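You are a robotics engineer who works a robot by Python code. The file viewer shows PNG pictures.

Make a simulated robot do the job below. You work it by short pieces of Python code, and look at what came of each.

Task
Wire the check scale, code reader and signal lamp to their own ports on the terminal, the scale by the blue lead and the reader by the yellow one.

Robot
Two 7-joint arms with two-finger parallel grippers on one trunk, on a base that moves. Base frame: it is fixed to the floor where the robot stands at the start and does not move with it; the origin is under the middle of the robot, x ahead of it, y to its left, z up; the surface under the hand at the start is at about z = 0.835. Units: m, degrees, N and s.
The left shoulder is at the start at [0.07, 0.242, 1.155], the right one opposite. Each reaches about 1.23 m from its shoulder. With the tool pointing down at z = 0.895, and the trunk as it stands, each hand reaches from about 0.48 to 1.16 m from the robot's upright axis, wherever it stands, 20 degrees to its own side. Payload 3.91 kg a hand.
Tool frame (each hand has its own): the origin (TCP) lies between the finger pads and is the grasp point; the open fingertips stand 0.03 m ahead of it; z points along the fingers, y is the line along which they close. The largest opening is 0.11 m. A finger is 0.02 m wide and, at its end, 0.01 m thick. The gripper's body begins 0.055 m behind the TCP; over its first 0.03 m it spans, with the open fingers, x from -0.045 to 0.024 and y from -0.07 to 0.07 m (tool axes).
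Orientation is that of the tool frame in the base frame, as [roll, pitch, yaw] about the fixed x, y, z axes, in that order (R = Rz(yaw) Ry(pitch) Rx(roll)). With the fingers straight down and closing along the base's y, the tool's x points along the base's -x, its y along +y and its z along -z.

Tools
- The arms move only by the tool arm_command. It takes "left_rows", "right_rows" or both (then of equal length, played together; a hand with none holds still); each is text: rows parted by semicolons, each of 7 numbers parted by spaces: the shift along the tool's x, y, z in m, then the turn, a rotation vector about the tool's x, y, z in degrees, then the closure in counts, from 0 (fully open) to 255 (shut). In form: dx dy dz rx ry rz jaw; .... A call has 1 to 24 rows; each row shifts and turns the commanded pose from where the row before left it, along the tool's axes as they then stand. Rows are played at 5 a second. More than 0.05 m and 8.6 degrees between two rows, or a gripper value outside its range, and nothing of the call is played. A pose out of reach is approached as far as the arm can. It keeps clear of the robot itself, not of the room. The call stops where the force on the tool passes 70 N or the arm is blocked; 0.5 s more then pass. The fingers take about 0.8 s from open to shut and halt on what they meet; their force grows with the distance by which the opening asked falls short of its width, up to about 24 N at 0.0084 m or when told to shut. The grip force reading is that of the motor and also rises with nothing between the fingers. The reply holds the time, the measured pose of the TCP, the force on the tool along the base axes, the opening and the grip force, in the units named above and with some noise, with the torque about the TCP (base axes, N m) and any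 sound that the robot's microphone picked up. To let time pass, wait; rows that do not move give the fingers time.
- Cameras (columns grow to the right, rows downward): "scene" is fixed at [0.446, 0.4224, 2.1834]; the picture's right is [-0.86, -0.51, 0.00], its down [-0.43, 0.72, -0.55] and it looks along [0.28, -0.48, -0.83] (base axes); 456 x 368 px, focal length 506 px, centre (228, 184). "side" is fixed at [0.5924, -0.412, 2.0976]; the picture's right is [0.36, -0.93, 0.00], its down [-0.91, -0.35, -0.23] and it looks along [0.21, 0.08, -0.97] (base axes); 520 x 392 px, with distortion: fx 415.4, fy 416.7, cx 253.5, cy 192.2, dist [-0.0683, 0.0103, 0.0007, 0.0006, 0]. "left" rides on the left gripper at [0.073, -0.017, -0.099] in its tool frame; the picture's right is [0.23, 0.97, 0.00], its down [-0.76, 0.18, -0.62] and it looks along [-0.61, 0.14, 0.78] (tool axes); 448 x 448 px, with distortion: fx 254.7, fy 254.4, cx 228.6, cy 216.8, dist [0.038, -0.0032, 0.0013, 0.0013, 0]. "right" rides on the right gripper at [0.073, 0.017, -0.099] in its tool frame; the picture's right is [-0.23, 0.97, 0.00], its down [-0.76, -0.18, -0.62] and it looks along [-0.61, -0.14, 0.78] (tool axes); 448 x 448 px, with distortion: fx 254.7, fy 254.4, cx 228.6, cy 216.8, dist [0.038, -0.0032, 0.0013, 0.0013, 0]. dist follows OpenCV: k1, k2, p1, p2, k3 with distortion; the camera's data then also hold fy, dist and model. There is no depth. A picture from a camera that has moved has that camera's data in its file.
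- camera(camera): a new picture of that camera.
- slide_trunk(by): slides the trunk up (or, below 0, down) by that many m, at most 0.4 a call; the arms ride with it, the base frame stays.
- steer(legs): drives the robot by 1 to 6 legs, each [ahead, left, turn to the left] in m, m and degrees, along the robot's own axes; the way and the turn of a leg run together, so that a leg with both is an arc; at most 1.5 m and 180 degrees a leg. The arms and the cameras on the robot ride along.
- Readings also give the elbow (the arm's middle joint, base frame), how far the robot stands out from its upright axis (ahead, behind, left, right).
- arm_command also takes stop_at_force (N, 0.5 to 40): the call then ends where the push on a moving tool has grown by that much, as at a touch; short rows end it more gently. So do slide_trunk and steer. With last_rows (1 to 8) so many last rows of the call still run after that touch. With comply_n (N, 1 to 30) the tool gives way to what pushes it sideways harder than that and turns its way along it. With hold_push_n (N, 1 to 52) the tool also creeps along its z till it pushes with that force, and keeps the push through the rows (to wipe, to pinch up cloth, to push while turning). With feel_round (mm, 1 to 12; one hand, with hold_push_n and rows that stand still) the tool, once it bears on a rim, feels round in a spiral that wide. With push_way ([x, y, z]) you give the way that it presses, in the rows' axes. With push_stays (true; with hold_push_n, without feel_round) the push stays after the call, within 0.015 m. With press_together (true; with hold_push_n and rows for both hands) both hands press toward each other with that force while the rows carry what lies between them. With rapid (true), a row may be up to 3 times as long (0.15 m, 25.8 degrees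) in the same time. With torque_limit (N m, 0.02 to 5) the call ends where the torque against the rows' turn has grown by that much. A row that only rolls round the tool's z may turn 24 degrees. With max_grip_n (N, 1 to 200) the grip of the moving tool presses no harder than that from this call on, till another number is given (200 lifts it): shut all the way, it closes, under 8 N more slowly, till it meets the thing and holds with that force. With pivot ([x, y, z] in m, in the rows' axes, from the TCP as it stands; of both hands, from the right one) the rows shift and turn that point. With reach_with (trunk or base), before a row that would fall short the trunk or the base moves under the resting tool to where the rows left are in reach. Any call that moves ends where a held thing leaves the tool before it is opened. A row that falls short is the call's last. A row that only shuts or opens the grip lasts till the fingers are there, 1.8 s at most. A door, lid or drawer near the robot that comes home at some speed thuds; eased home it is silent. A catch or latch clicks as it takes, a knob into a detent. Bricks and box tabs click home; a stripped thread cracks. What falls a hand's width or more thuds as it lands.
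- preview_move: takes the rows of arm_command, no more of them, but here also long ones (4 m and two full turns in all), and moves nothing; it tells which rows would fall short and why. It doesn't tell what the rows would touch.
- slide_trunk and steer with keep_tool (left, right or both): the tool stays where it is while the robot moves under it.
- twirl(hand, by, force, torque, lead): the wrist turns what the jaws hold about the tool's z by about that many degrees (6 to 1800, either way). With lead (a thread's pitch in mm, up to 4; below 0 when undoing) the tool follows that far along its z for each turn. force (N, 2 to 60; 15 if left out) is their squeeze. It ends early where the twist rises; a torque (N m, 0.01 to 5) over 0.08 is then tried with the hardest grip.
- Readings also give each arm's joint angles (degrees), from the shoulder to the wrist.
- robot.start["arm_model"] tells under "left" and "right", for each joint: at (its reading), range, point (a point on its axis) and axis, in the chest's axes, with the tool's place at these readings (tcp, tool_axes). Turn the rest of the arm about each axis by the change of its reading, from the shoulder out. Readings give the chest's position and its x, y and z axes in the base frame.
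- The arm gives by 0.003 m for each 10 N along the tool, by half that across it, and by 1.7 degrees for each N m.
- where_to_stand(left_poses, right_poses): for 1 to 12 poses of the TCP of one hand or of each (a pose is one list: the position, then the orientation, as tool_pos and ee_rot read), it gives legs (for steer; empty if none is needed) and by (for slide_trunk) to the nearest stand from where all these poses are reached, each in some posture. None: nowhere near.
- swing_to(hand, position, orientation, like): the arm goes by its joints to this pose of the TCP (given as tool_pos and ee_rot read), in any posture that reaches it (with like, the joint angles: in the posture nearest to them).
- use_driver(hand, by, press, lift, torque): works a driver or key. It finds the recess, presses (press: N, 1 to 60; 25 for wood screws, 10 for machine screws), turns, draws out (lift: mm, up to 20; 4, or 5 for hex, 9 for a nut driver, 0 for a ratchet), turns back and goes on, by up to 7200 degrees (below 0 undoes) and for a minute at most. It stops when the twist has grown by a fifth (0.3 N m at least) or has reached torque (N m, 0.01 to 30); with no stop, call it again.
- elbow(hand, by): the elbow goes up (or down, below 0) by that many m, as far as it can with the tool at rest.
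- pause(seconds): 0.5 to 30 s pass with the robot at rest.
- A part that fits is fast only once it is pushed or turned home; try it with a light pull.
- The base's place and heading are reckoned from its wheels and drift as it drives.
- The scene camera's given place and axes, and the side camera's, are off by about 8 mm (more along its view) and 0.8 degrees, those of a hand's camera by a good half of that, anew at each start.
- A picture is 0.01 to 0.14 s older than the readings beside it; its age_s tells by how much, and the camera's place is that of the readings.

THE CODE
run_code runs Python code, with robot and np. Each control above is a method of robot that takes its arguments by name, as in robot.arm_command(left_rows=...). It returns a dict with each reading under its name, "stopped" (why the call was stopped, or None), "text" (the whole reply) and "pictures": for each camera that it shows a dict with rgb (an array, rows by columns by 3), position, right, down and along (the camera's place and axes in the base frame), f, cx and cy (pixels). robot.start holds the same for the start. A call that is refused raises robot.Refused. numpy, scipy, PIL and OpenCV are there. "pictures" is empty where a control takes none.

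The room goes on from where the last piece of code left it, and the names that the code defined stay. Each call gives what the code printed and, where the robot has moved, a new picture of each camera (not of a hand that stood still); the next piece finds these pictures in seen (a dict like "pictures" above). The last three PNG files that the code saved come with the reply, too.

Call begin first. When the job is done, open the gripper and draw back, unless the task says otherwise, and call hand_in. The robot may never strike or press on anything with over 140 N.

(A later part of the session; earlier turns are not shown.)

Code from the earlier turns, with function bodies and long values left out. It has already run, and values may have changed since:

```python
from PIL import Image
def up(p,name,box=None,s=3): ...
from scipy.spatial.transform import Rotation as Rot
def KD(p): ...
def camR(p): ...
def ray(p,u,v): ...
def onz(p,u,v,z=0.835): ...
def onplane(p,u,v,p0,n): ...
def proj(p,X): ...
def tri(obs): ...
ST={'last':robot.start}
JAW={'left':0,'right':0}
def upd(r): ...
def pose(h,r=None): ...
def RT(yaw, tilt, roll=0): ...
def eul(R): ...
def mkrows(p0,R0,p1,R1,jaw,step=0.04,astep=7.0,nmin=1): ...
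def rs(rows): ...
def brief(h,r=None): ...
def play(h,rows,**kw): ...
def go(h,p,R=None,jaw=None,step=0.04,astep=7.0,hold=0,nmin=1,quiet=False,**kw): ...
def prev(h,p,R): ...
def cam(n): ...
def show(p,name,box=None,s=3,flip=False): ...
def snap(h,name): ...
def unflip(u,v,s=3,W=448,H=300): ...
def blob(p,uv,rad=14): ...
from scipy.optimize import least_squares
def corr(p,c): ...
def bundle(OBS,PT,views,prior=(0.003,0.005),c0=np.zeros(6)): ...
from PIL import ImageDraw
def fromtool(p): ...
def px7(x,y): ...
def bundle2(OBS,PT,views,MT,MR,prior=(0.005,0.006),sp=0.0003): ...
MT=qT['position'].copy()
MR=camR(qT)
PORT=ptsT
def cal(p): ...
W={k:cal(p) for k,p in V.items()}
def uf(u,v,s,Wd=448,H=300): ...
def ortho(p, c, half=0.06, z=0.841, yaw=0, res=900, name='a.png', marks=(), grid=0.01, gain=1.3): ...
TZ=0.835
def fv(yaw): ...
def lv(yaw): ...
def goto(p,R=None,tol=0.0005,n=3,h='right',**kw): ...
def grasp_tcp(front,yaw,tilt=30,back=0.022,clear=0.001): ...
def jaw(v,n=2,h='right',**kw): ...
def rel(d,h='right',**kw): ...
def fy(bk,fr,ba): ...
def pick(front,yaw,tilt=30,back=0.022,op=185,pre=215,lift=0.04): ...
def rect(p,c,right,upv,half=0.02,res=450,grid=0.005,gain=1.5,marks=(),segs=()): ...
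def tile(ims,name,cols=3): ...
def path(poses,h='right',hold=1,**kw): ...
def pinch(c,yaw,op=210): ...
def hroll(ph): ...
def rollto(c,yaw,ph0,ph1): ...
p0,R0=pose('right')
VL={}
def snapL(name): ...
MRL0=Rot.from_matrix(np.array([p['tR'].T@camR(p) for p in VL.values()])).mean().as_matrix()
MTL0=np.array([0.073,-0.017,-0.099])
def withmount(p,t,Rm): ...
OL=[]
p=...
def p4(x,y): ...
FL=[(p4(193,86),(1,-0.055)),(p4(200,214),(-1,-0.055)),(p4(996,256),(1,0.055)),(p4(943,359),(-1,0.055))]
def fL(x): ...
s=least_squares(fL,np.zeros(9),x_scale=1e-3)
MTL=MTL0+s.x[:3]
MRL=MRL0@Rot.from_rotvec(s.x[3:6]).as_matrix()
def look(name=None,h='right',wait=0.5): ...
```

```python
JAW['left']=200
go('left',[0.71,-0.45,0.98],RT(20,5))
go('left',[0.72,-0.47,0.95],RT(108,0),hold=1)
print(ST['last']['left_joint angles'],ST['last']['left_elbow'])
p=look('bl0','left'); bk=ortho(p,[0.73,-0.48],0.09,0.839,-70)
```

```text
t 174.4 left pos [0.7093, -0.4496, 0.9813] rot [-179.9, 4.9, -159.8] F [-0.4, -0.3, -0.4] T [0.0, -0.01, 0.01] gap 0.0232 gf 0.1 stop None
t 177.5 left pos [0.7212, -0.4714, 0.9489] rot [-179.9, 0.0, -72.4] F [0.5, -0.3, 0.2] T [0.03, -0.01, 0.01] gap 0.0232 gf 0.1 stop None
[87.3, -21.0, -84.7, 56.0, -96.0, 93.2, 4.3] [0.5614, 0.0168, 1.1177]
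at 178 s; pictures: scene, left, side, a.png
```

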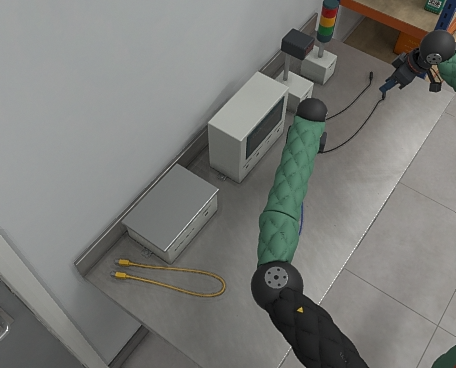

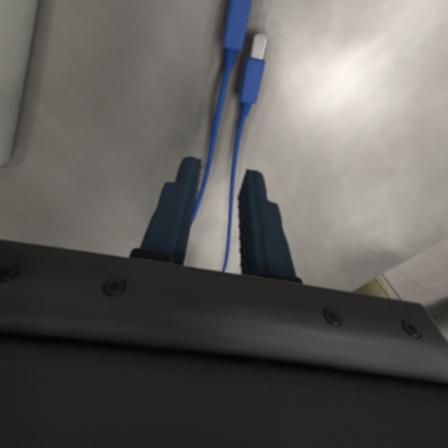

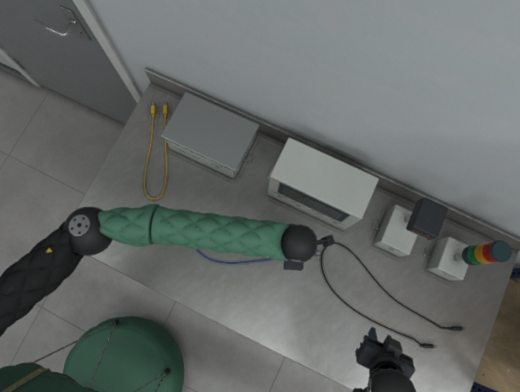

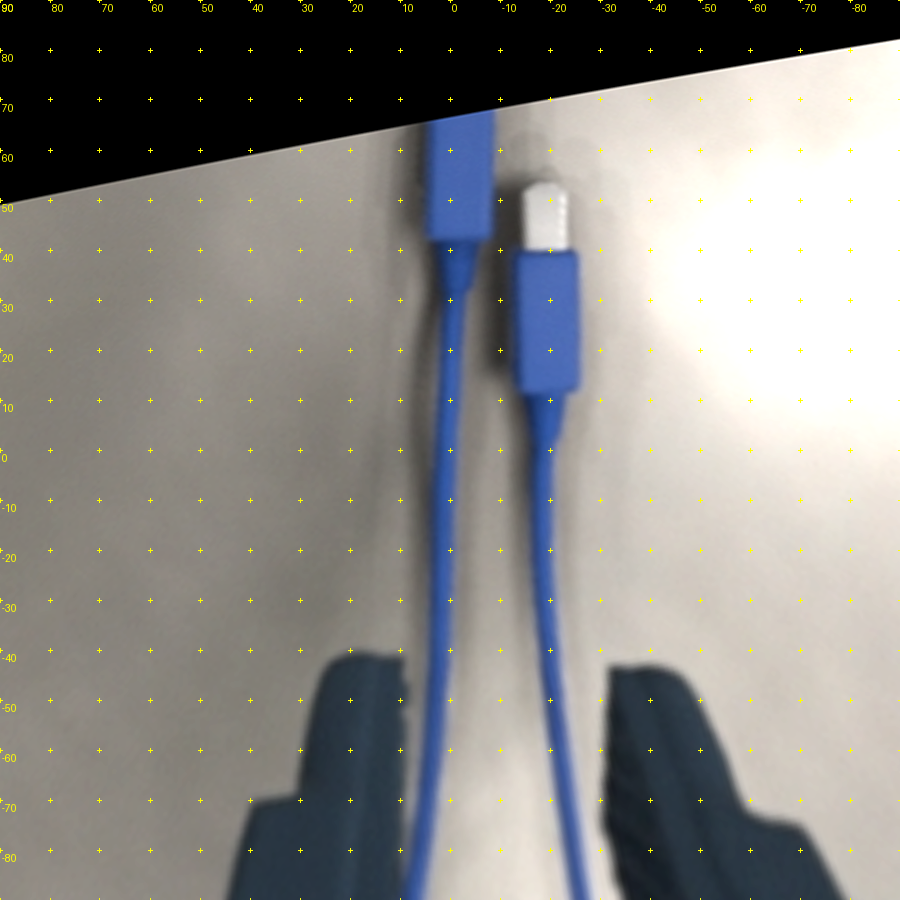

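```python
def pinch(c,tyaw,op=210,h='left'):
    R=RT(tyaw,0); JAW[h]=op
    goto([c[0],c[1],TZ+0.055],R,n=1,h=h)
    goto([c[0],c[1],TZ+0.043],R,step=0.01,tol=0.0008,n=2,h=h)
    r=go(h,[c[0],c[1],TZ+0.026],R,step=0.0015,stop_at_force=2.5)
    z=pose(h)[0][2]
    if not r['stopped'] or abs(z-(TZ+0.03))>0.003: print('unexpected touch',z); return False
    go(h,[c[0],c[1],z+0.0004],R,hold=1)
    jaw(255,4,h); return True
c=bk(425,820); print(c)
if pinch(c,104,op=218):
    rel([0,0,0.012],'left',step=0.006)
    p0,R0=pose('left')
    go('left',p0-0.06*fv(-76)+0.028*lv(-76),RT(112,0),step=0.01,hold=1)
    rel([0,0,-0.009],'left',step=0.004,hold=1)
    jaw(210,3,'left')
    rel([0,0,0.05],'left',step=0.02)
    p0,R0=pose('left')
    go('left',p0+0.085*fv(-68)+[0,0,0.01],R0,hold=1)
    p=look('bl1','left'); bk=ortho(p,p['tp'],0.07,0.841,-68,gain=1)
    print(ST['last']['left_joint angles'])
```

```text
[ 0.7094 -0.4088  0.839 ]
t 180.1 left pos [0.7101, -0.4083, 0.8899] rot [-179.9, 0.1, -76.2] F [0.2, -0.1, -0.1] T [0.02, 0.02, 0.0] gap 0.0162 gf 0.1 stop None
t 182.5 left pos [0.7099, -0.4075, 0.8779] rot [-179.6, -0.2, -75.9] F [-0.6, -0.4, 0.1] T [0.01, 0.03, -0.01] gap 0.0162 gf 0.1 stop None
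t 185.2 left pos [0.7095, -0.4094, 0.8663] rot [179.8, -0.2, -76.0] F [-0.5, 0.3, 0.4] T [-0.01, 0.03, 0.0] gap 0.0162 gf 0.1 stop stopped in row 11 (left hand): the force on the tool changed by as much as was asked; the commanded pose now lies on the row's line, as far along as the tool got
t 185.7 left pos [0.7093, -0.409, 0.8665] rot [-179.7, 0.0, -76.0] F [0.0, 0.0, 0.1] T [-0.02, 0.0, 0.0] gap 0.0162 gf 0.0 stop None
t 186.9 left pos [0.709, -0.409, 0.8668] rot [-179.8, 0.1, -76.0] F [0.0, -0.5, -0.3] T [0.03, 0.04, -0.04] gap 0.0033 gf 24.2 stop None
t 187.9 left pos [0.7092, -0.4084, 0.8773] rot [-179.8, 0.0, -76.0] F [-0.1, -0.2, 0.8] T [0.01, 0.02, 0.01] gap 0.0033 gf 23.4 stop None
t 189.7 left pos [0.7226, -0.3426, 0.8766] rot [179.8, 0.0, -68.1] F [0.5, -0.4, 0.0] T [-0.02, -0.03, -0.03] gap 0.0033 gf 23.8 stop None
t 190.7 left pos [0.7233, -0.3429, 0.8684] rot [179.8, 0.1, -68.1] F [-0.2, 0.3, 0.6] T [0.01, 0.01, 0.01] gap 0.0033 gf 23.9 stop None
t 191.7 left pos [0.7235, -0.3427, 0.8684] rot [179.8, 0.1, -68.1] F [-0.5, -0.1, 0.8] T [0.0, 0.02, -0.02] gap 0.0193 gf 0.0 stop None
t 192.8 left pos [0.724, -0.3419, 0.9191] rot [179.8, 0.1, -68.1] F [1.1, -0.1, 0.4] T [0.03, 0.06, 0.0] gap 0.0193 gf 0.1 stop None
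t 194.1 left pos [0.7546, -0.4214, 0.9302] rot [179.8, 0.1, -68.2] F [0.1, 0.0, 1.2] T [-0.01, -0.01, -0.01] gap 0.0193 gf 0.0 stop None
[86.6, -16.0, -86.3, 59.0, -95.3, 91.9, 6.7]
at 195 s; pictures: scene, left, side, a.png
```

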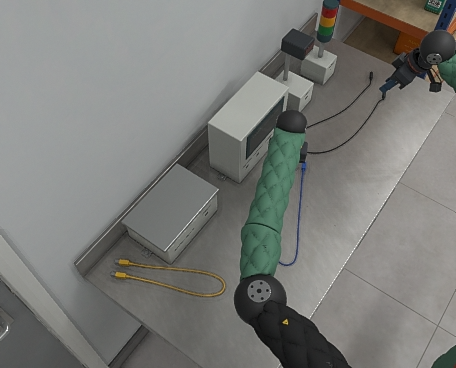

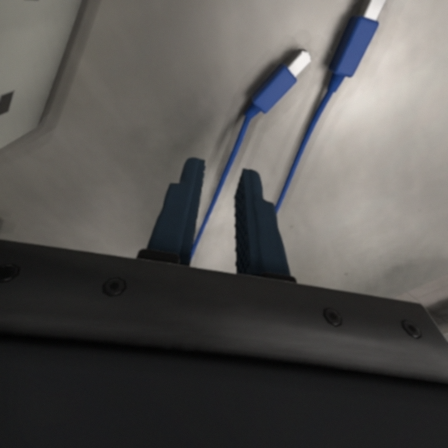

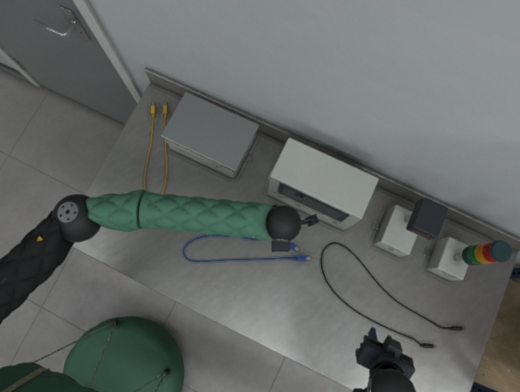

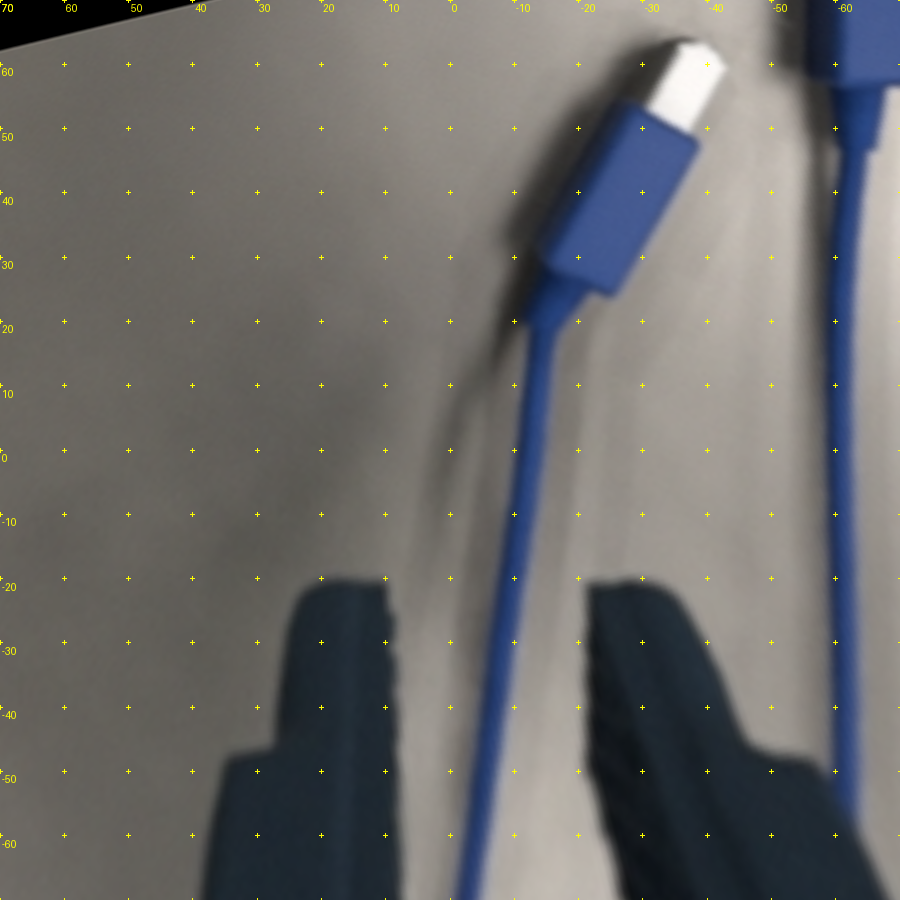

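```python
bk=ortho(p,p['tp'],0.07,0.841,-68,gain=1)
fr=bk(662,122); print(fr)
goto([fr[0],fr[1],0.90]-0.01*fv(-97),RT(83,0),n=1,h='left')
print(ST['last']['left_joint angles'])
p=look('bl2','left'); bk=ortho(p,fr,0.04,0.849,-97,gain=1,marks=[fr])
```

```text
[ 0.743  -0.4811  0.841 ]
t 196.9 left pos [0.7457, -0.4699, 0.8982] rot [-179.7, -0.2, -96.5] F [-0.2, 0.8, 0.4] T [0.01, 0.03, 0.01] gap 0.0193 gf 0.1 stop None
[84.2, -22.0, -87.1, 51.2, -97.7, 89.8, -23.5]
at 197 s; pictures: scene, left, side, a.png
```

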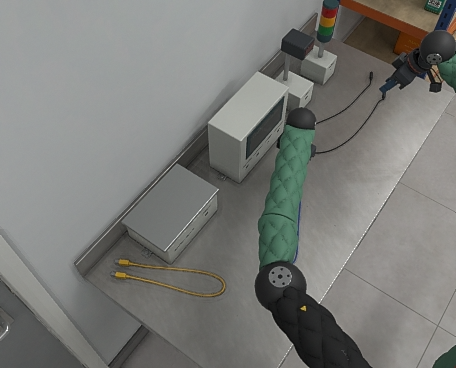

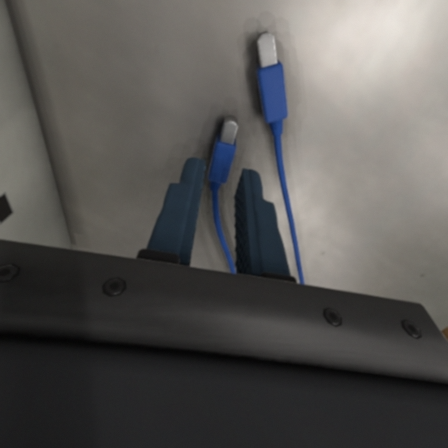

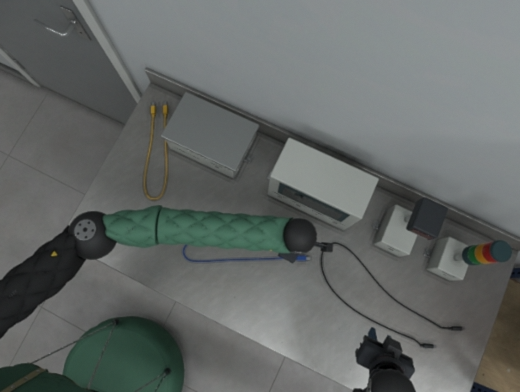

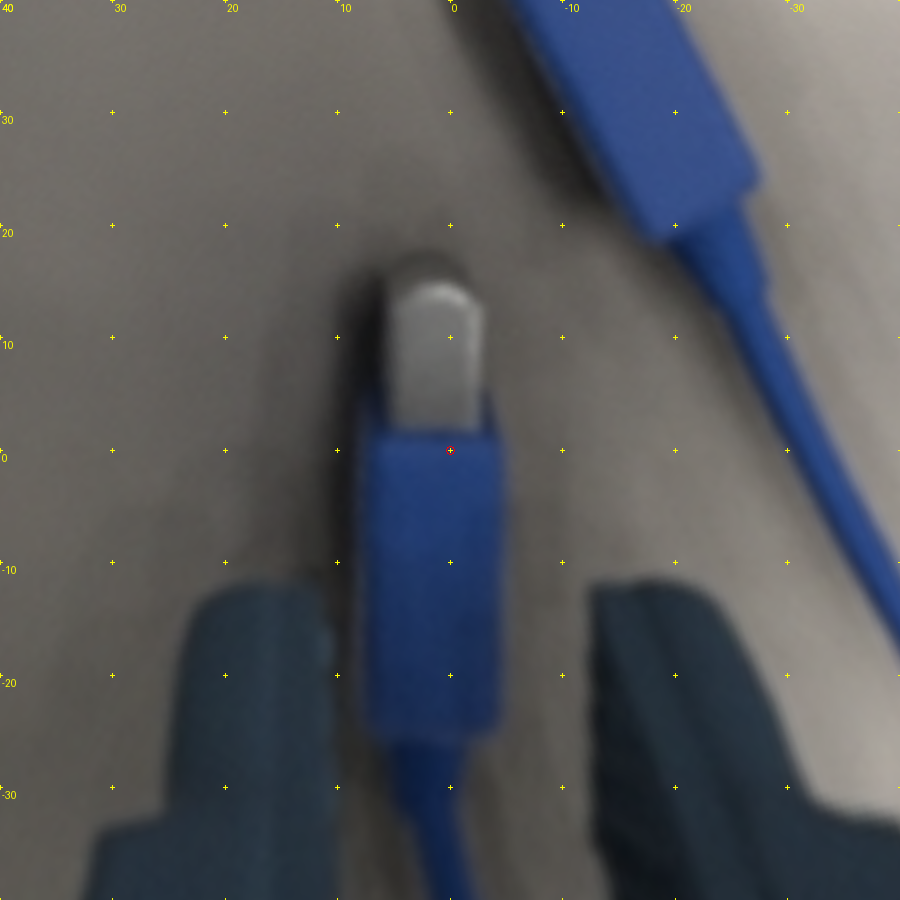

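```python
front,yaw,L=fy(bk,(433,433),(432,740)); print(front,yaw,L)
c=front+0.0118*fv(yaw)+0.0007*lv(yaw)
prev('left',[c[0],c[1],TZ+0.03],RT(yaw+180,0))
ok=pinch(c,yaw+180,op=222)
if ok:
    gp,gR=pose('left')
    p=look('bl3','left'); show(p,'a.png',(130,90,310,270),5)
    print(ST['last']['left_joint angles'])
```

```text
[ 0.7444 -0.4827  0.849 ] -97.18663054356558 0.02728903365868224
left hand would fall short: row 1 (row 1: joint 2 at its end (1 is at the shoulder); short by 0.042 m and 1.0 degrees; no clear posture reaches the last pose from here; it does with the base 0.1 m ahead and 0.0 to the left; it does with the tool turned by [-12.0, -9.0, 0.0] degrees about the base axes; with reach_with the robot looks for a place from which the rows are in reach)
t 198.3 left pos [0.7457, -0.4689, 0.899] rot [-179.8, -0.1, -96.5] F [1.3, -0.1, 0.4] T [0.0, 0.02, -0.03] gap 0.0146 gf 0.1 stop None
t 200.0 left pos [0.7472, -0.4682, 0.8976] rot [-179.8, -0.1, -96.5] F [0.1, 0.2, 0.0] T [-0.04, -0.03, 0.01] gap 0.0146 gf 0.1 stop None
t 202.4 left pos [0.7495, -0.468, 0.8924] rot [-179.9, 0.1, -96.0] F [-0.3, -0.1, 0.5] T [-0.02, 0.01, 0.02] gap 0.0146 gf 0.1 stop None
unexpected touch 0.8924
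at 202 s; pictures: scene, left, side
```

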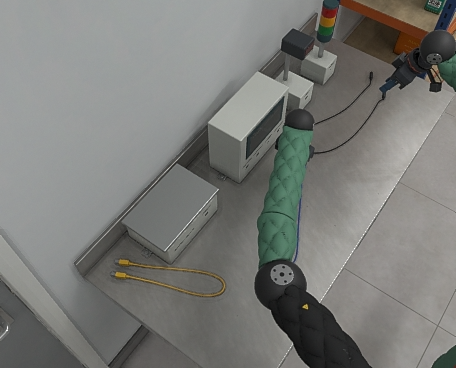

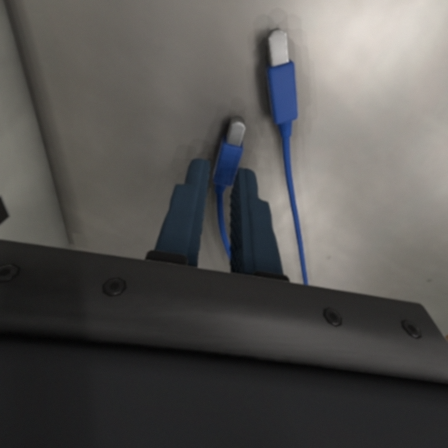

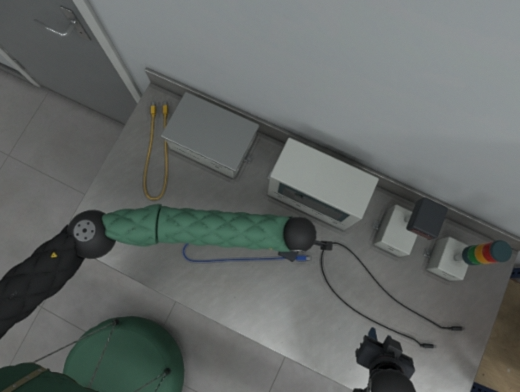

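```python
go('left',[0.72,-0.38,0.98],RT(83,0))
JAW['left']=185
go('left',[0.70,-0.02,1.05],RT(-5,30))
JAW['right']=222
go('right',[0.68,-0.6,1.02],RT(-60,10))
goto([c[0],c[1],0.90],RT(yaw,0),n=1)
print(ST['last']['right_joint angles'])
p=look('b5'); bk=ortho(p,front,0.04,0.849,yaw,marks=[front,c])
```

```text
t 203.6 left pos [0.7184, -0.3829, 0.9772] rot [-179.7, -0.3, -96.8] F [-0.4, 0.3, -0.1] T [0.0, 0.01, -0.03] gap 0.0146 gf 0.0 stop None
t 206.8 left pos [0.7016, -0.0142, 1.0498] rot [180.0, 29.9, 174.8] F [0.0, -0.4, -0.1] T [-0.03, -0.01, 0.0] gap 0.0305 gf 0.0 stop None
t 209.2 right pos [0.6805, -0.5995, 1.0182] rot [179.9, 10.1, 119.9] F [0.1, 0.7, 0.5] T [-0.03, -0.03, -0.01] gap 0.014 gf 0.2 stop None
t 211.7 right pos [0.7443, -0.4934, 0.9015] rot [-179.8, 0.0, 82.8] F [0.3, -0.4, 0.0] T [0.01, 0.01, 0.0] gap 0.014 gf 0.0 stop None
[-47.5, 126.4, 24.3, 102.3, 110.1, -58.3, 126.1]
at 212 s; pictures: scene, right, left, side, a.png
```

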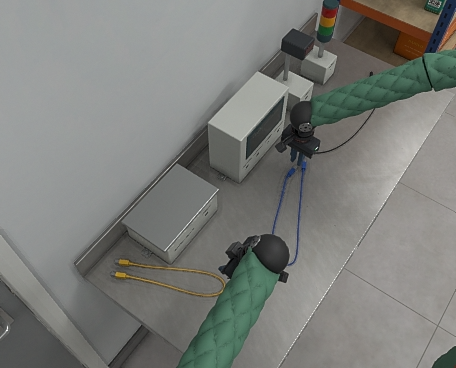

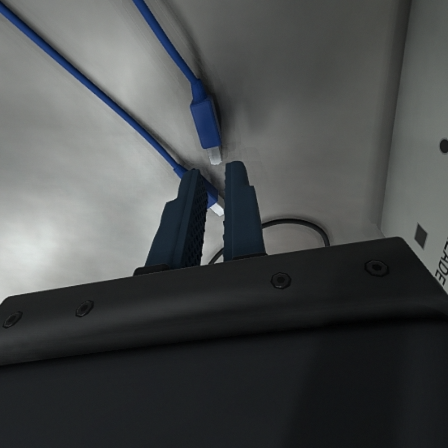

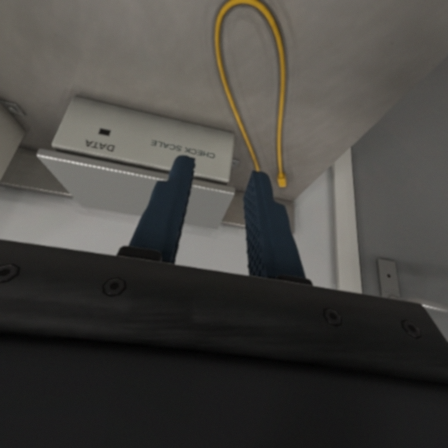

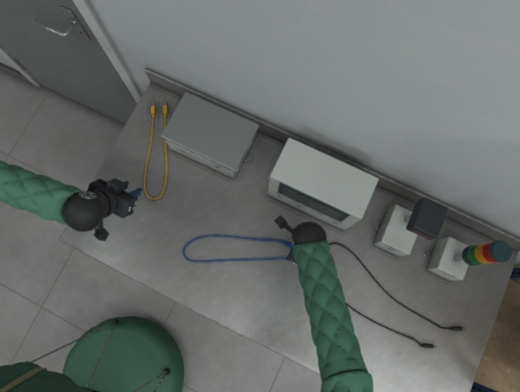

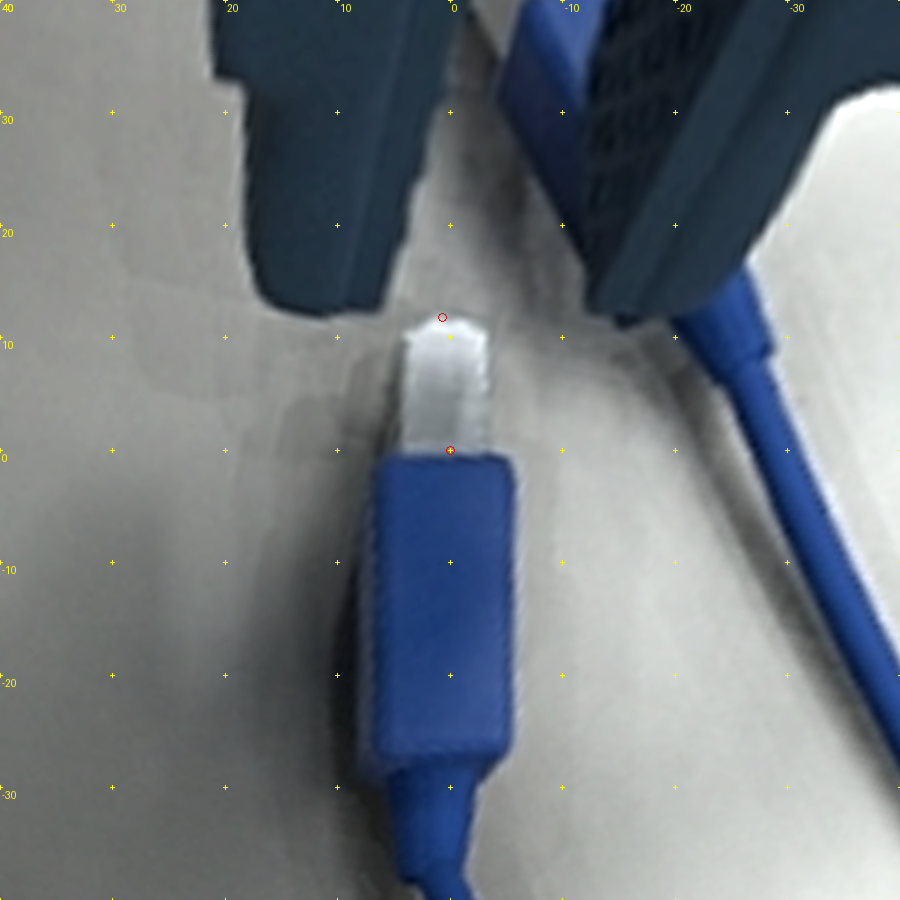

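```python
front,yaw,L=fy(bk,(445,455),(442,762)); print(front,yaw,L)
c=front+0.0116*fv(yaw)+0.0005*lv(yaw)
ok=pinch(c,yaw,op=221,h='right')
if ok:
    gp,gR=pose('right')
    p=look('b6'); show(p,'a.png',(130,70,310,250),5,True)
    rel([0,0,0.04],step=0.01,hold=1)
    p=look('b7'); show(p,'b.png',(130,70,310,250),5,True)
```

```text
[ 0.7448 -0.4824  0.849 ] -97.74650633372734 0.027290191789381708
t 213.7 right pos [0.745, -0.4954, 0.8896] rot [-179.9, -0.1, 82.4] F [0.0, 0.8, 0.2] T [0.0, 0.01, 0.02] gap 0.014 gf 0.0 stop None
t 216.5 right pos [0.7435, -0.4949, 0.8797] rot [179.9, 0.2, 82.4] F [-0.3, -0.1, 0.1] T [-0.01, 0.03, -0.02] gap 0.014 gf 0.1 stop None
t 219.5 right pos [0.7429, -0.4911, 0.8658] rot [-179.7, -0.2, 82.5] F [0.5, 1.0, 0.3] T [0.0, -0.01, 0.01] gap 0.0139 gf 0.1 stop stopped in row 12 (right hand): the force on the tool changed by as much as was asked; the commanded pose now lies on the row's line, as far along as the tool got
t 219.9 right pos [0.7432, -0.4955, 0.8657] rot [-180.0, 0.0, 81.8] F [0.0, -0.6, -0.4] T [-0.02, 0.0, 0.01] gap 0.014 gf 0.1 stop None
t 221.1 right pos [0.743, -0.4959, 0.8657] rot [-179.9, -0.1, 81.8] F [0.2, -0.3, 1.2] T [0.01, 0.02, -0.01] gap 0.0072 gf 23.8 stop None
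t 223.2 right pos [0.7451, -0.4965, 0.9049] rot [-179.9, -0.1, 81.8] F [0.5, -0.1, -0.6] T [-0.02, 0.0, 0.02] gap 0.0072 gf 23.8 stop None
at 224 s; pictures: scene, right, side, a.png, b.png
```

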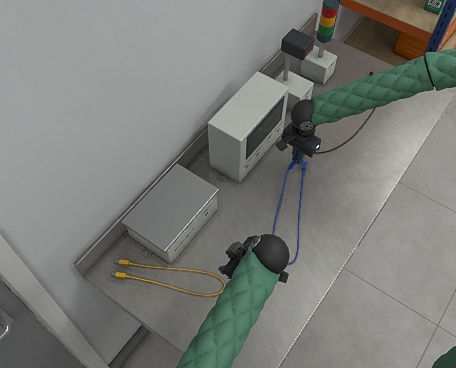

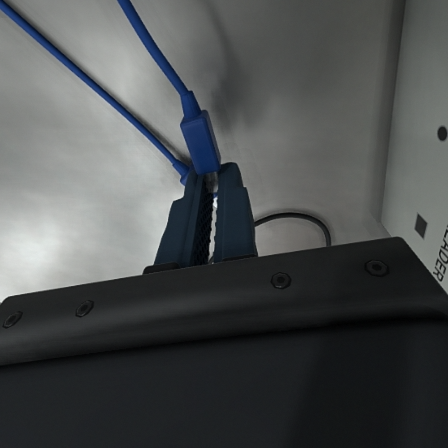

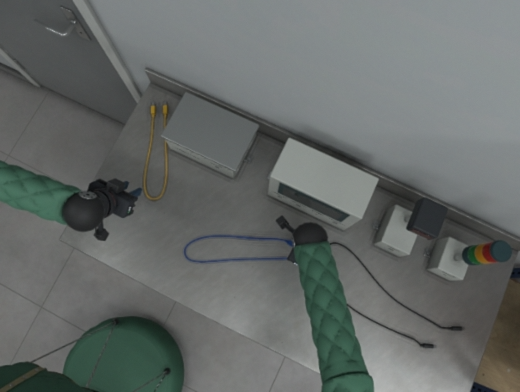

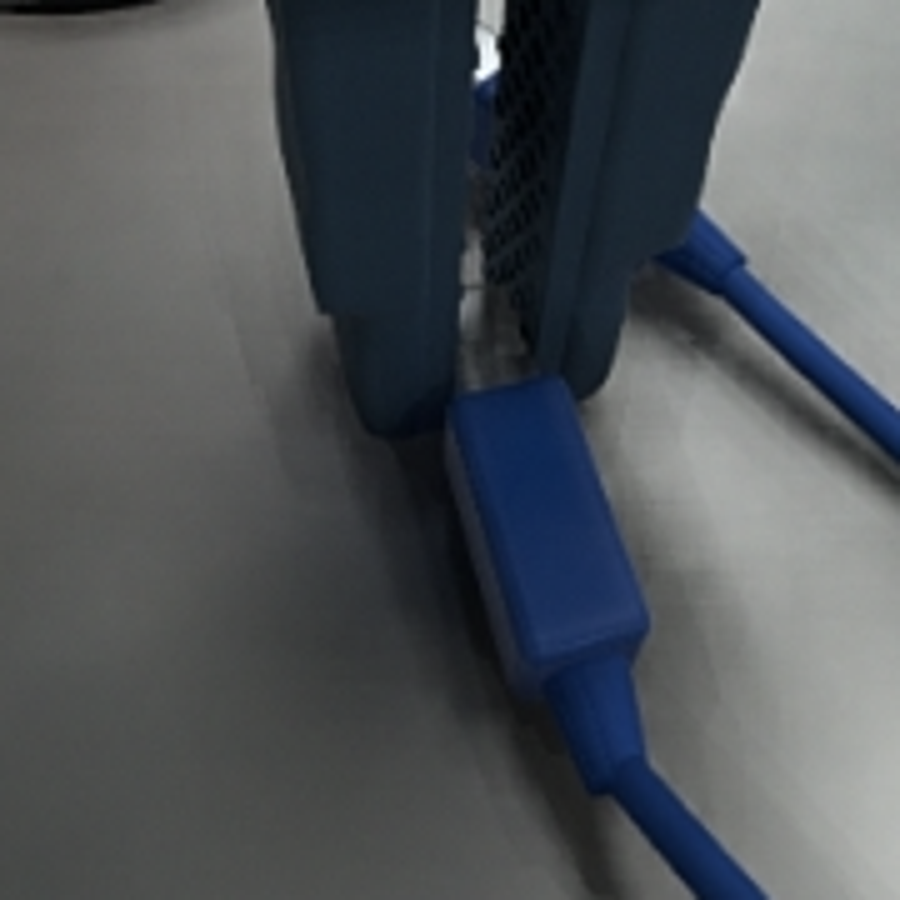

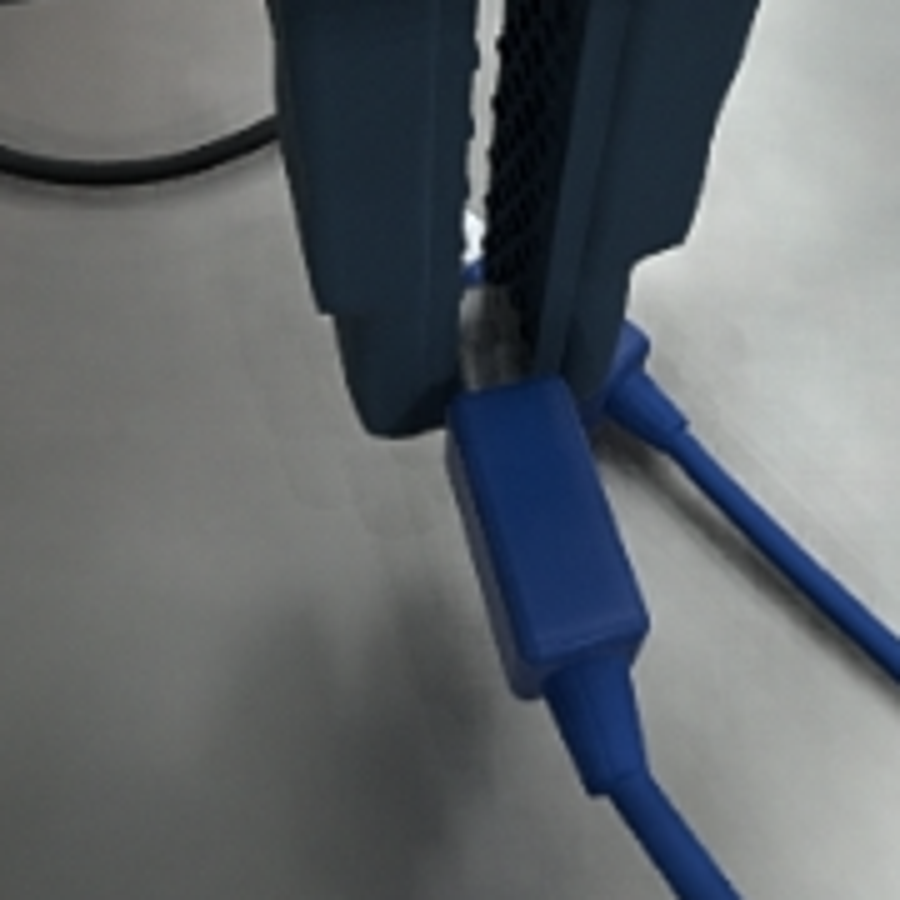

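```python
BL,BW,BT,NL,NW,NT=0.0275,0.0148,0.012,0.012,0.0117,0.008
def boxsegs(o,a,w,t,x0,x1,W_,T_,col):
    cs=[(1,1),(1,-1),(-1,-1),(-1,1)]; S=[]
    P_=lambda x,c:o+a*x+w*c[0]*W_/2+t*c[1]*T_/2
    for i in range(4):
        S+=[(P_(x0,cs[i]),P_(x1,cs[i]),col),(P_(x0,cs[i]),P_(x0,cs[(i+1)%4]),col),(P_(x1,cs[i]),P_(x1,cs[(i+1)%4]),col)]
    return S
def plugsegs(o,M):
    a,w,t=M.T
    return boxsegs(o,a,w,t,-BL,0,BW,BT,(255,80,80))+boxsegs(o,a,w,t,0,NL,NW,NT,(80,255,80))
def overlay(p,segs,center,half=50,s=8,gain=1.6,flip=True,marks=(),rot=None):
    uv=proj(p,center); u0,v0=int(uv[0])-half,int(uv[1])-half
    img=np.clip(p['rgb']*float(gain),0,255).astype(np.uint8)
    im=Image.fromarray(img).crop((u0,v0,u0+2*half,v0+2*half)).resize((2*half*s,2*half*s),Image.BICUBIC); d=ImageDraw.Draw(im)
    T=lambda X:tuple((proj(p,X)+.5-[u0,v0])*s)
    for a_,b_,col in segs: d.line(T(a_)+T(b_),fill=col)
    for m in marks:
        x,y=T(m); d.ellipse((x-3,y-3,x+3,y+3),outline=(255,255,0))
    return im.rotate(rot if rot is not None else (180 if flip else 0))
# plug in right tool frame: axis=-x, wide=z, thin=y
PO=np.array([0.0128,0,0.0233]); PM=np.stack([[-1.,0,0],[0,0,1.],[0,1.,0]],1)
def inworld(p,o,M): return p['tp']+p['tR']@o,p['tR']@M
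p=W['b7']; o,M=inworld(p,PO,PM)
overlay(p,plugsegs(o,M),o-M[:,0]*0.012,55).save('a.png')
HP=np.array([0.74,-0.24,0.95])
Rh=RT(-5,0,90)
prev('right',HP-Rh@PO,Rh)
```

```text
right hand would fall short: row 7, 8, 9 (row 7: joint 1, 5 at its end (1 is at the shoulder); short by 0.027 m and 15.0 degrees; another posture of the arm reaches the last pose; with reach_with the robot looks for a place from which the rows are in reach)
at 224 s; pictures: scene, side, a.png
```

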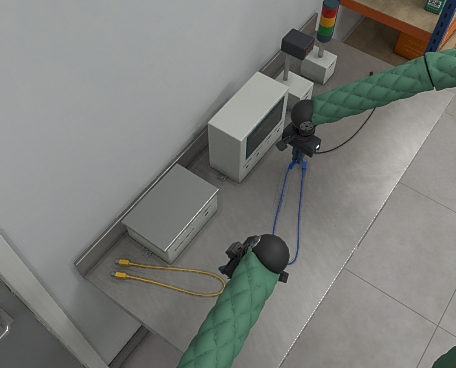

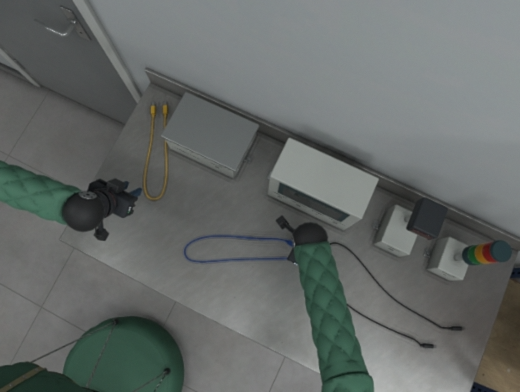

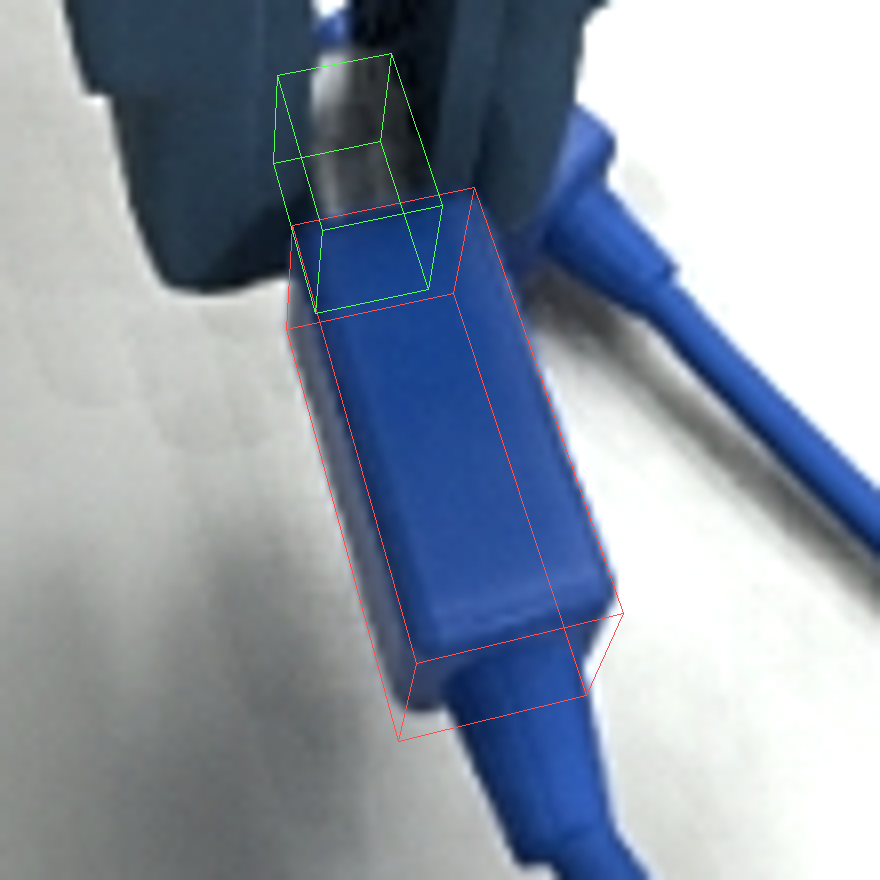

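```python
def handover(HP,hy,ph,tilt=30,back=0.0215,sgn=1):
    # nose hand rolled by ph (sgn=+1: right hand holds nose, leans right); boot hand rolled by ph-90*sgn
    Rn=RT(hy,0,ph); Rb=RT(hy,tilt,ph-90*sgn)
    return Rn,Rb
def bootgrip(tilt=30,back=0.0215,low=0.0065):
    # plug origin and axes in the boot hand's tool frame ; finger's low corner is 'low' under the axis
    t=np.radians(tilt); R=RT(0,tilt)
    tcp=np.array([-(back+0.0294*np.sin(t)-0.0096*np.cos(t)),0,-low+0.0294*np.cos(t)+0.0096*np.sin(t)])
    return R.T@(-tcp),R.T@np.eye(3)
BO,BM=bootgrip(); print(BO,BM)
for HP,hy,ph in [([0.74,-0.30,0.96],-25,50),([0.74,-0.27,0.96],-15,45),([0.74,-0.30,0.96],-40,55)]:
    HP=np.array(HP); Rn,Rb=handover(HP,hy,ph)
    print(HP,hy,ph); prev('right',HP-Rn@PO,Rn); prev('left',HP-Rb@BO,Rb)
```

```text
[-0.0123  0.      0.0345] [[-0.866  0.    -0.5  ]
 [ 0.     1.     0.   ]
 [ 0.5    0.    -0.866]]
[ 0.74 -0.3   0.96] -25 50
every row is in reach
every row is in reach
[ 0.74 -0.27  0.96] -15 45
every row is in reach
every row is in reach
[ 0.74 -0.3   0.96] -40 55
every row is in reach
every row is in reach
at 224 s; pictures: scene, side
```

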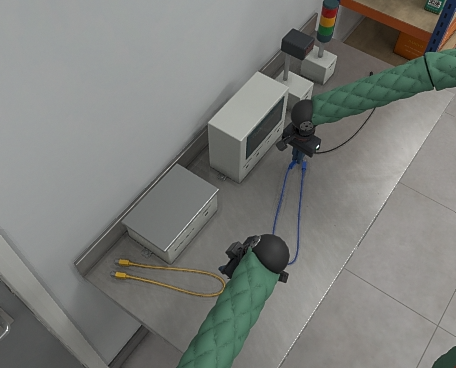

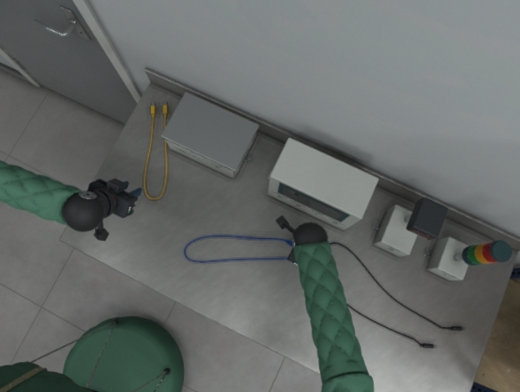

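```python
BO,BM=bootgrip(30,0.021,0.009)
HP=np.array([0.74,-0.30,0.96]); Rn,Rb=handover(HP,-25,50)
go('right',[0.74,-0.44,0.97],RT(-70,0,10),step=0.015,astep=4)
goto(HP-Rn@PO,Rn,step=0.015,astep=4,n=1)
pr=look('h0'); o,M=inworld(pr,PO,PM)
JAW['left']=175
go('left',HP-Rb@BO-Rb[:,2]*0.12,Rb)
goto(HP-Rb@BO-Rb[:,2]*0.05,Rb,h='left',n=1)
pr=look('h0'); pl=look('h1','left'); o,M=inworld(pr,PO,PM)
tile([overlay(q,plugsegs(o,M),o-M[:,0]*0.012,55,6) for q in (pr,pl)],'a.png')
print(ST['last']['left_joint angles'],ST['last']['right_joint angles'])
```

```text
t 225.9 right pos [0.7396, -0.4371, 0.9701] rot [169.8, 0.0, 109.9] F [-0.3, 0.4, 0.2] T [0.02, 0.01, 0.02] gap 0.0072 gf 24.1 stop None
t 230.3 right pos [0.7449, -0.3208, 0.9759] rot [130.3, -0.1, 154.9] F [0.0, 0.3, 0.1] T [0.02, -0.01, -0.02] gap 0.0072 gf 24.2 stop None
t 233.3 left pos [0.6948, -0.1919, 1.0561] rot [-135.9, 22.9, 175.2] F [-0.5, 0.3, -0.8] T [-0.01, 0.02, 0.04] gap 0.0343 gf 0.1 stop None
t 235.6 left pos [0.7103, -0.2404, 1.0101] rot [-136.1, 22.4, 175.5] F [0.4, 0.5, 0.4] T [0.01, 0.01, 0.04] gap 0.0343 gf 0.0 stop None
[86.5, 20.2, -86.8, 106.7, -106.9, 46.1, -102.1] [-56.8, 113.8, 44.3, 112.6, 135.3, -30.3, 38.3]
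at 237 s; pictures: scene, right, left, side, a.png
```

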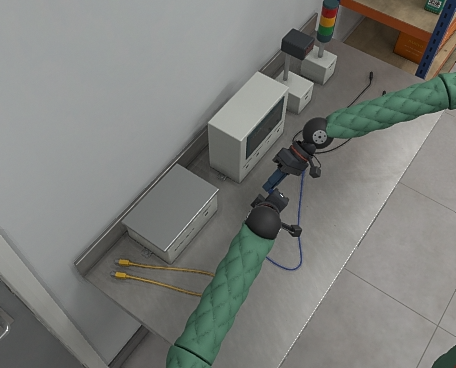

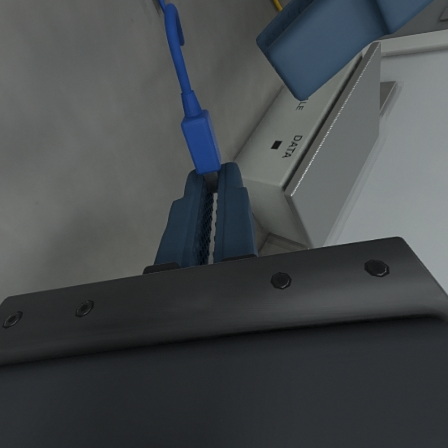

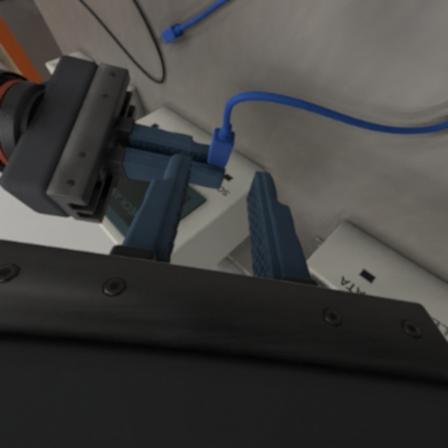

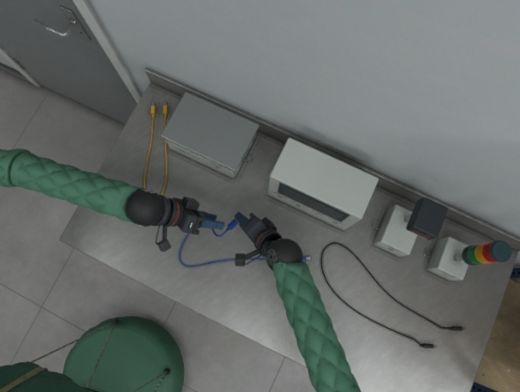

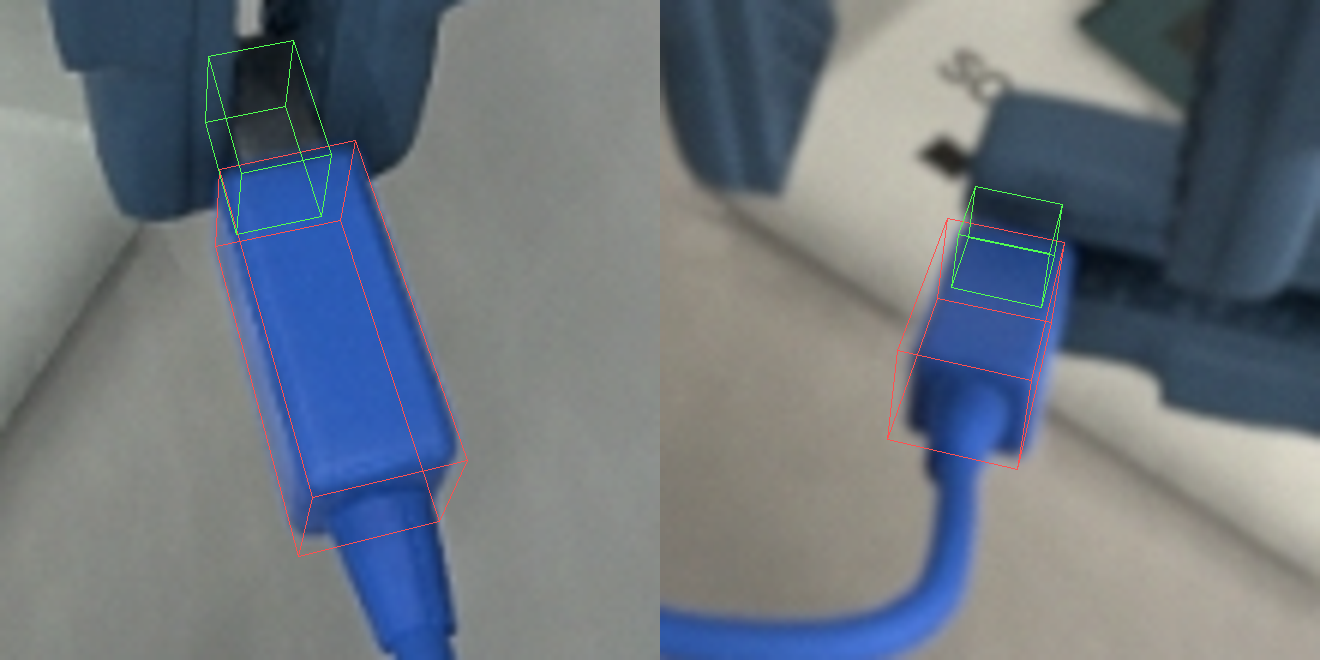

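```python
tgt=o-0.0016*Rb[:,1]-Rb@BO
JAW['left']=190
goto(tgt-Rb[:,2]*0.015,Rb,h='left',n=1,step=0.008,stop_at_force=4)
goto(tgt,Rb,h='left',n=3,step=0.004,stop_at_force=4)
pr=look('h2'); pl=look('h3','left')
ol,Ml=inworld(pl,BO,BM)
tile([overlay(q,plugsegs(ol,Ml),ol-Ml[:,0]*0.012,55,6) for q in (pr,pl)],'a.png')
```

```text
t 239.3 left pos [0.72, -0.2678, 0.9859] rot [-135.8, 22.6, 175.1] F [0.9, -0.1, 0.3] T [0.0, -0.03, 0.01] gap 0.0285 gf 0.1 stop None
t 243.1 left pos [0.7209, -0.2771, 0.9778] rot [-135.9, 22.6, 175.4] F [0.0, -0.2, -0.3] T [0.01, 0.01, 0.01] gap 0.0285 gf 0.0 stop None
at 244 s; pictures: scene, left, side, a.png
```

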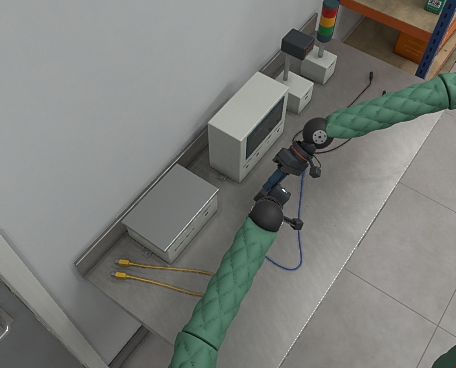

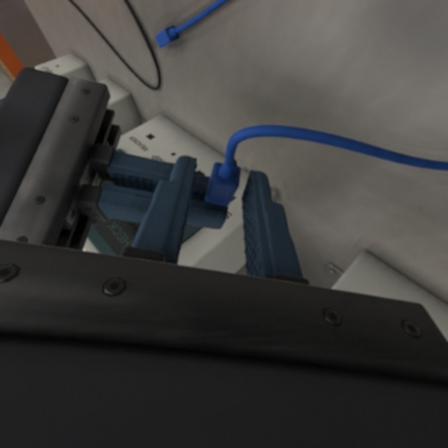

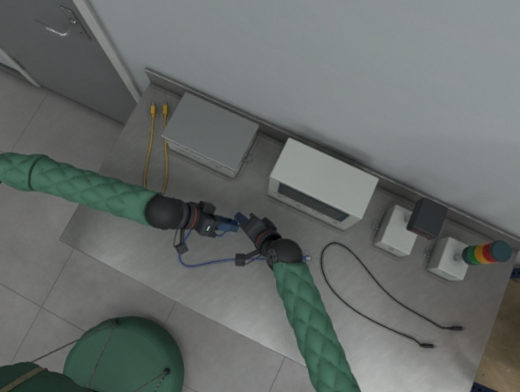

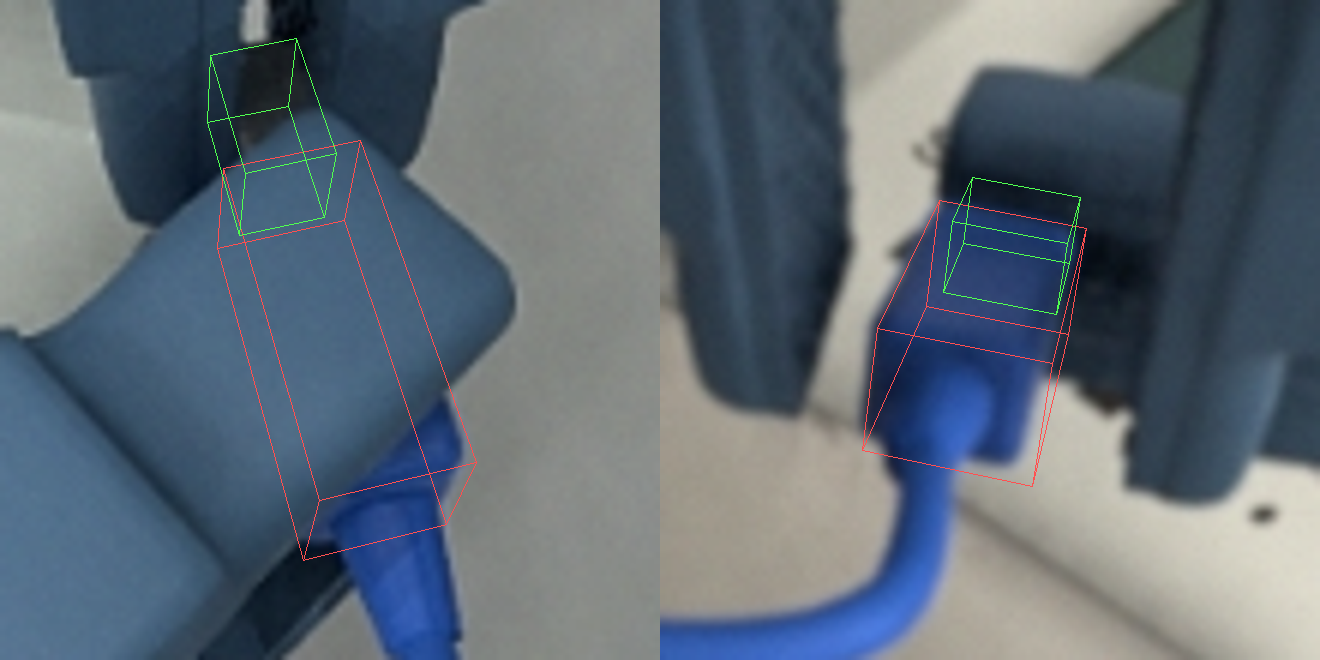

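```python
jaw(212,2,'left'); jaw(255,3,'left'); brief('right')
pl=look('h4','left'); ol,Ml=inworld(pl,BO,BM)
ims=[overlay(pl,plugsegs(ol,Ml),ol-Ml[:,0]*0.012,40,8)]
jaw(210,3,'right'); brief('left')
p0,R0=pose('right')
go('right',p0-R0[:,2]*0.03-R0[:,0]*0.01,R0,step=0.008,hold=1)
pr=look('h5'); pl=look('h6','left'); ol,Ml=inworld(pl,BO,BM)
ims+=[overlay(q,plugsegs(ol,Ml),ol-Ml[:,0]*0.005,40,8) for q in (pl,pr)]
tile(ims,'a.png',2); brief('left')
```

```text
t 244.9 left pos [0.7211, -0.2767, 0.9774] rot [-135.9, 22.5, 174.9] F [0.0, 0.0, 0.7] T [0.0, 0.0, 0.0] gap 0.0185 gf 0.0 stop None
t 245.9 left pos [0.721, -0.277, 0.9775] rot [-136.1, 22.5, 174.9] F [0.4, 2.9, 0.1] T [0.05, 0.07, 0.06] gap 0.0143 gf 23.4 stop None
t 245.9 right pos [0.7447, -0.322, 0.9755] rot [130.3, 0.0, 155.0] F [0.3, -2.7, 2.4] T [0.03, 0.01, -0.05] gap 0.0072 gf 24.0 stop None
t 247.4 right pos [0.7442, -0.3218, 0.9756] rot [130.2, -0.1, 155.0] F [-0.8, 0.8, 0.3] T [-0.02, 0.0, 0.01] gap 0.0191 gf 0.0 stop None
t 247.4 left pos [0.721, -0.2773, 0.9777] rot [-136.0, 22.6, 174.9] F [0.6, -0.3, 0.4] T [-0.03, -0.04, -0.02] gap 0.0143 gf 24.0 stop None
t 248.7 right pos [0.745, -0.3471, 0.9937] rot [130.2, -0.1, 155.0] F [-1.0, 0.3, 0.0] T [0.01, 0.03, 0.0] gap 0.0191 gf 0.0 stop None
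t 249.7 left pos [0.721, -0.2773, 0.9777] rot [-136.0, 22.6, 174.9] F [-0.4, -1.0, 0.8] T [-0.01, -0.02, 0.02] gap 0.0143 gf 24.2 stop None
at 250 s; pictures: scene, right, left, side, a.png
```

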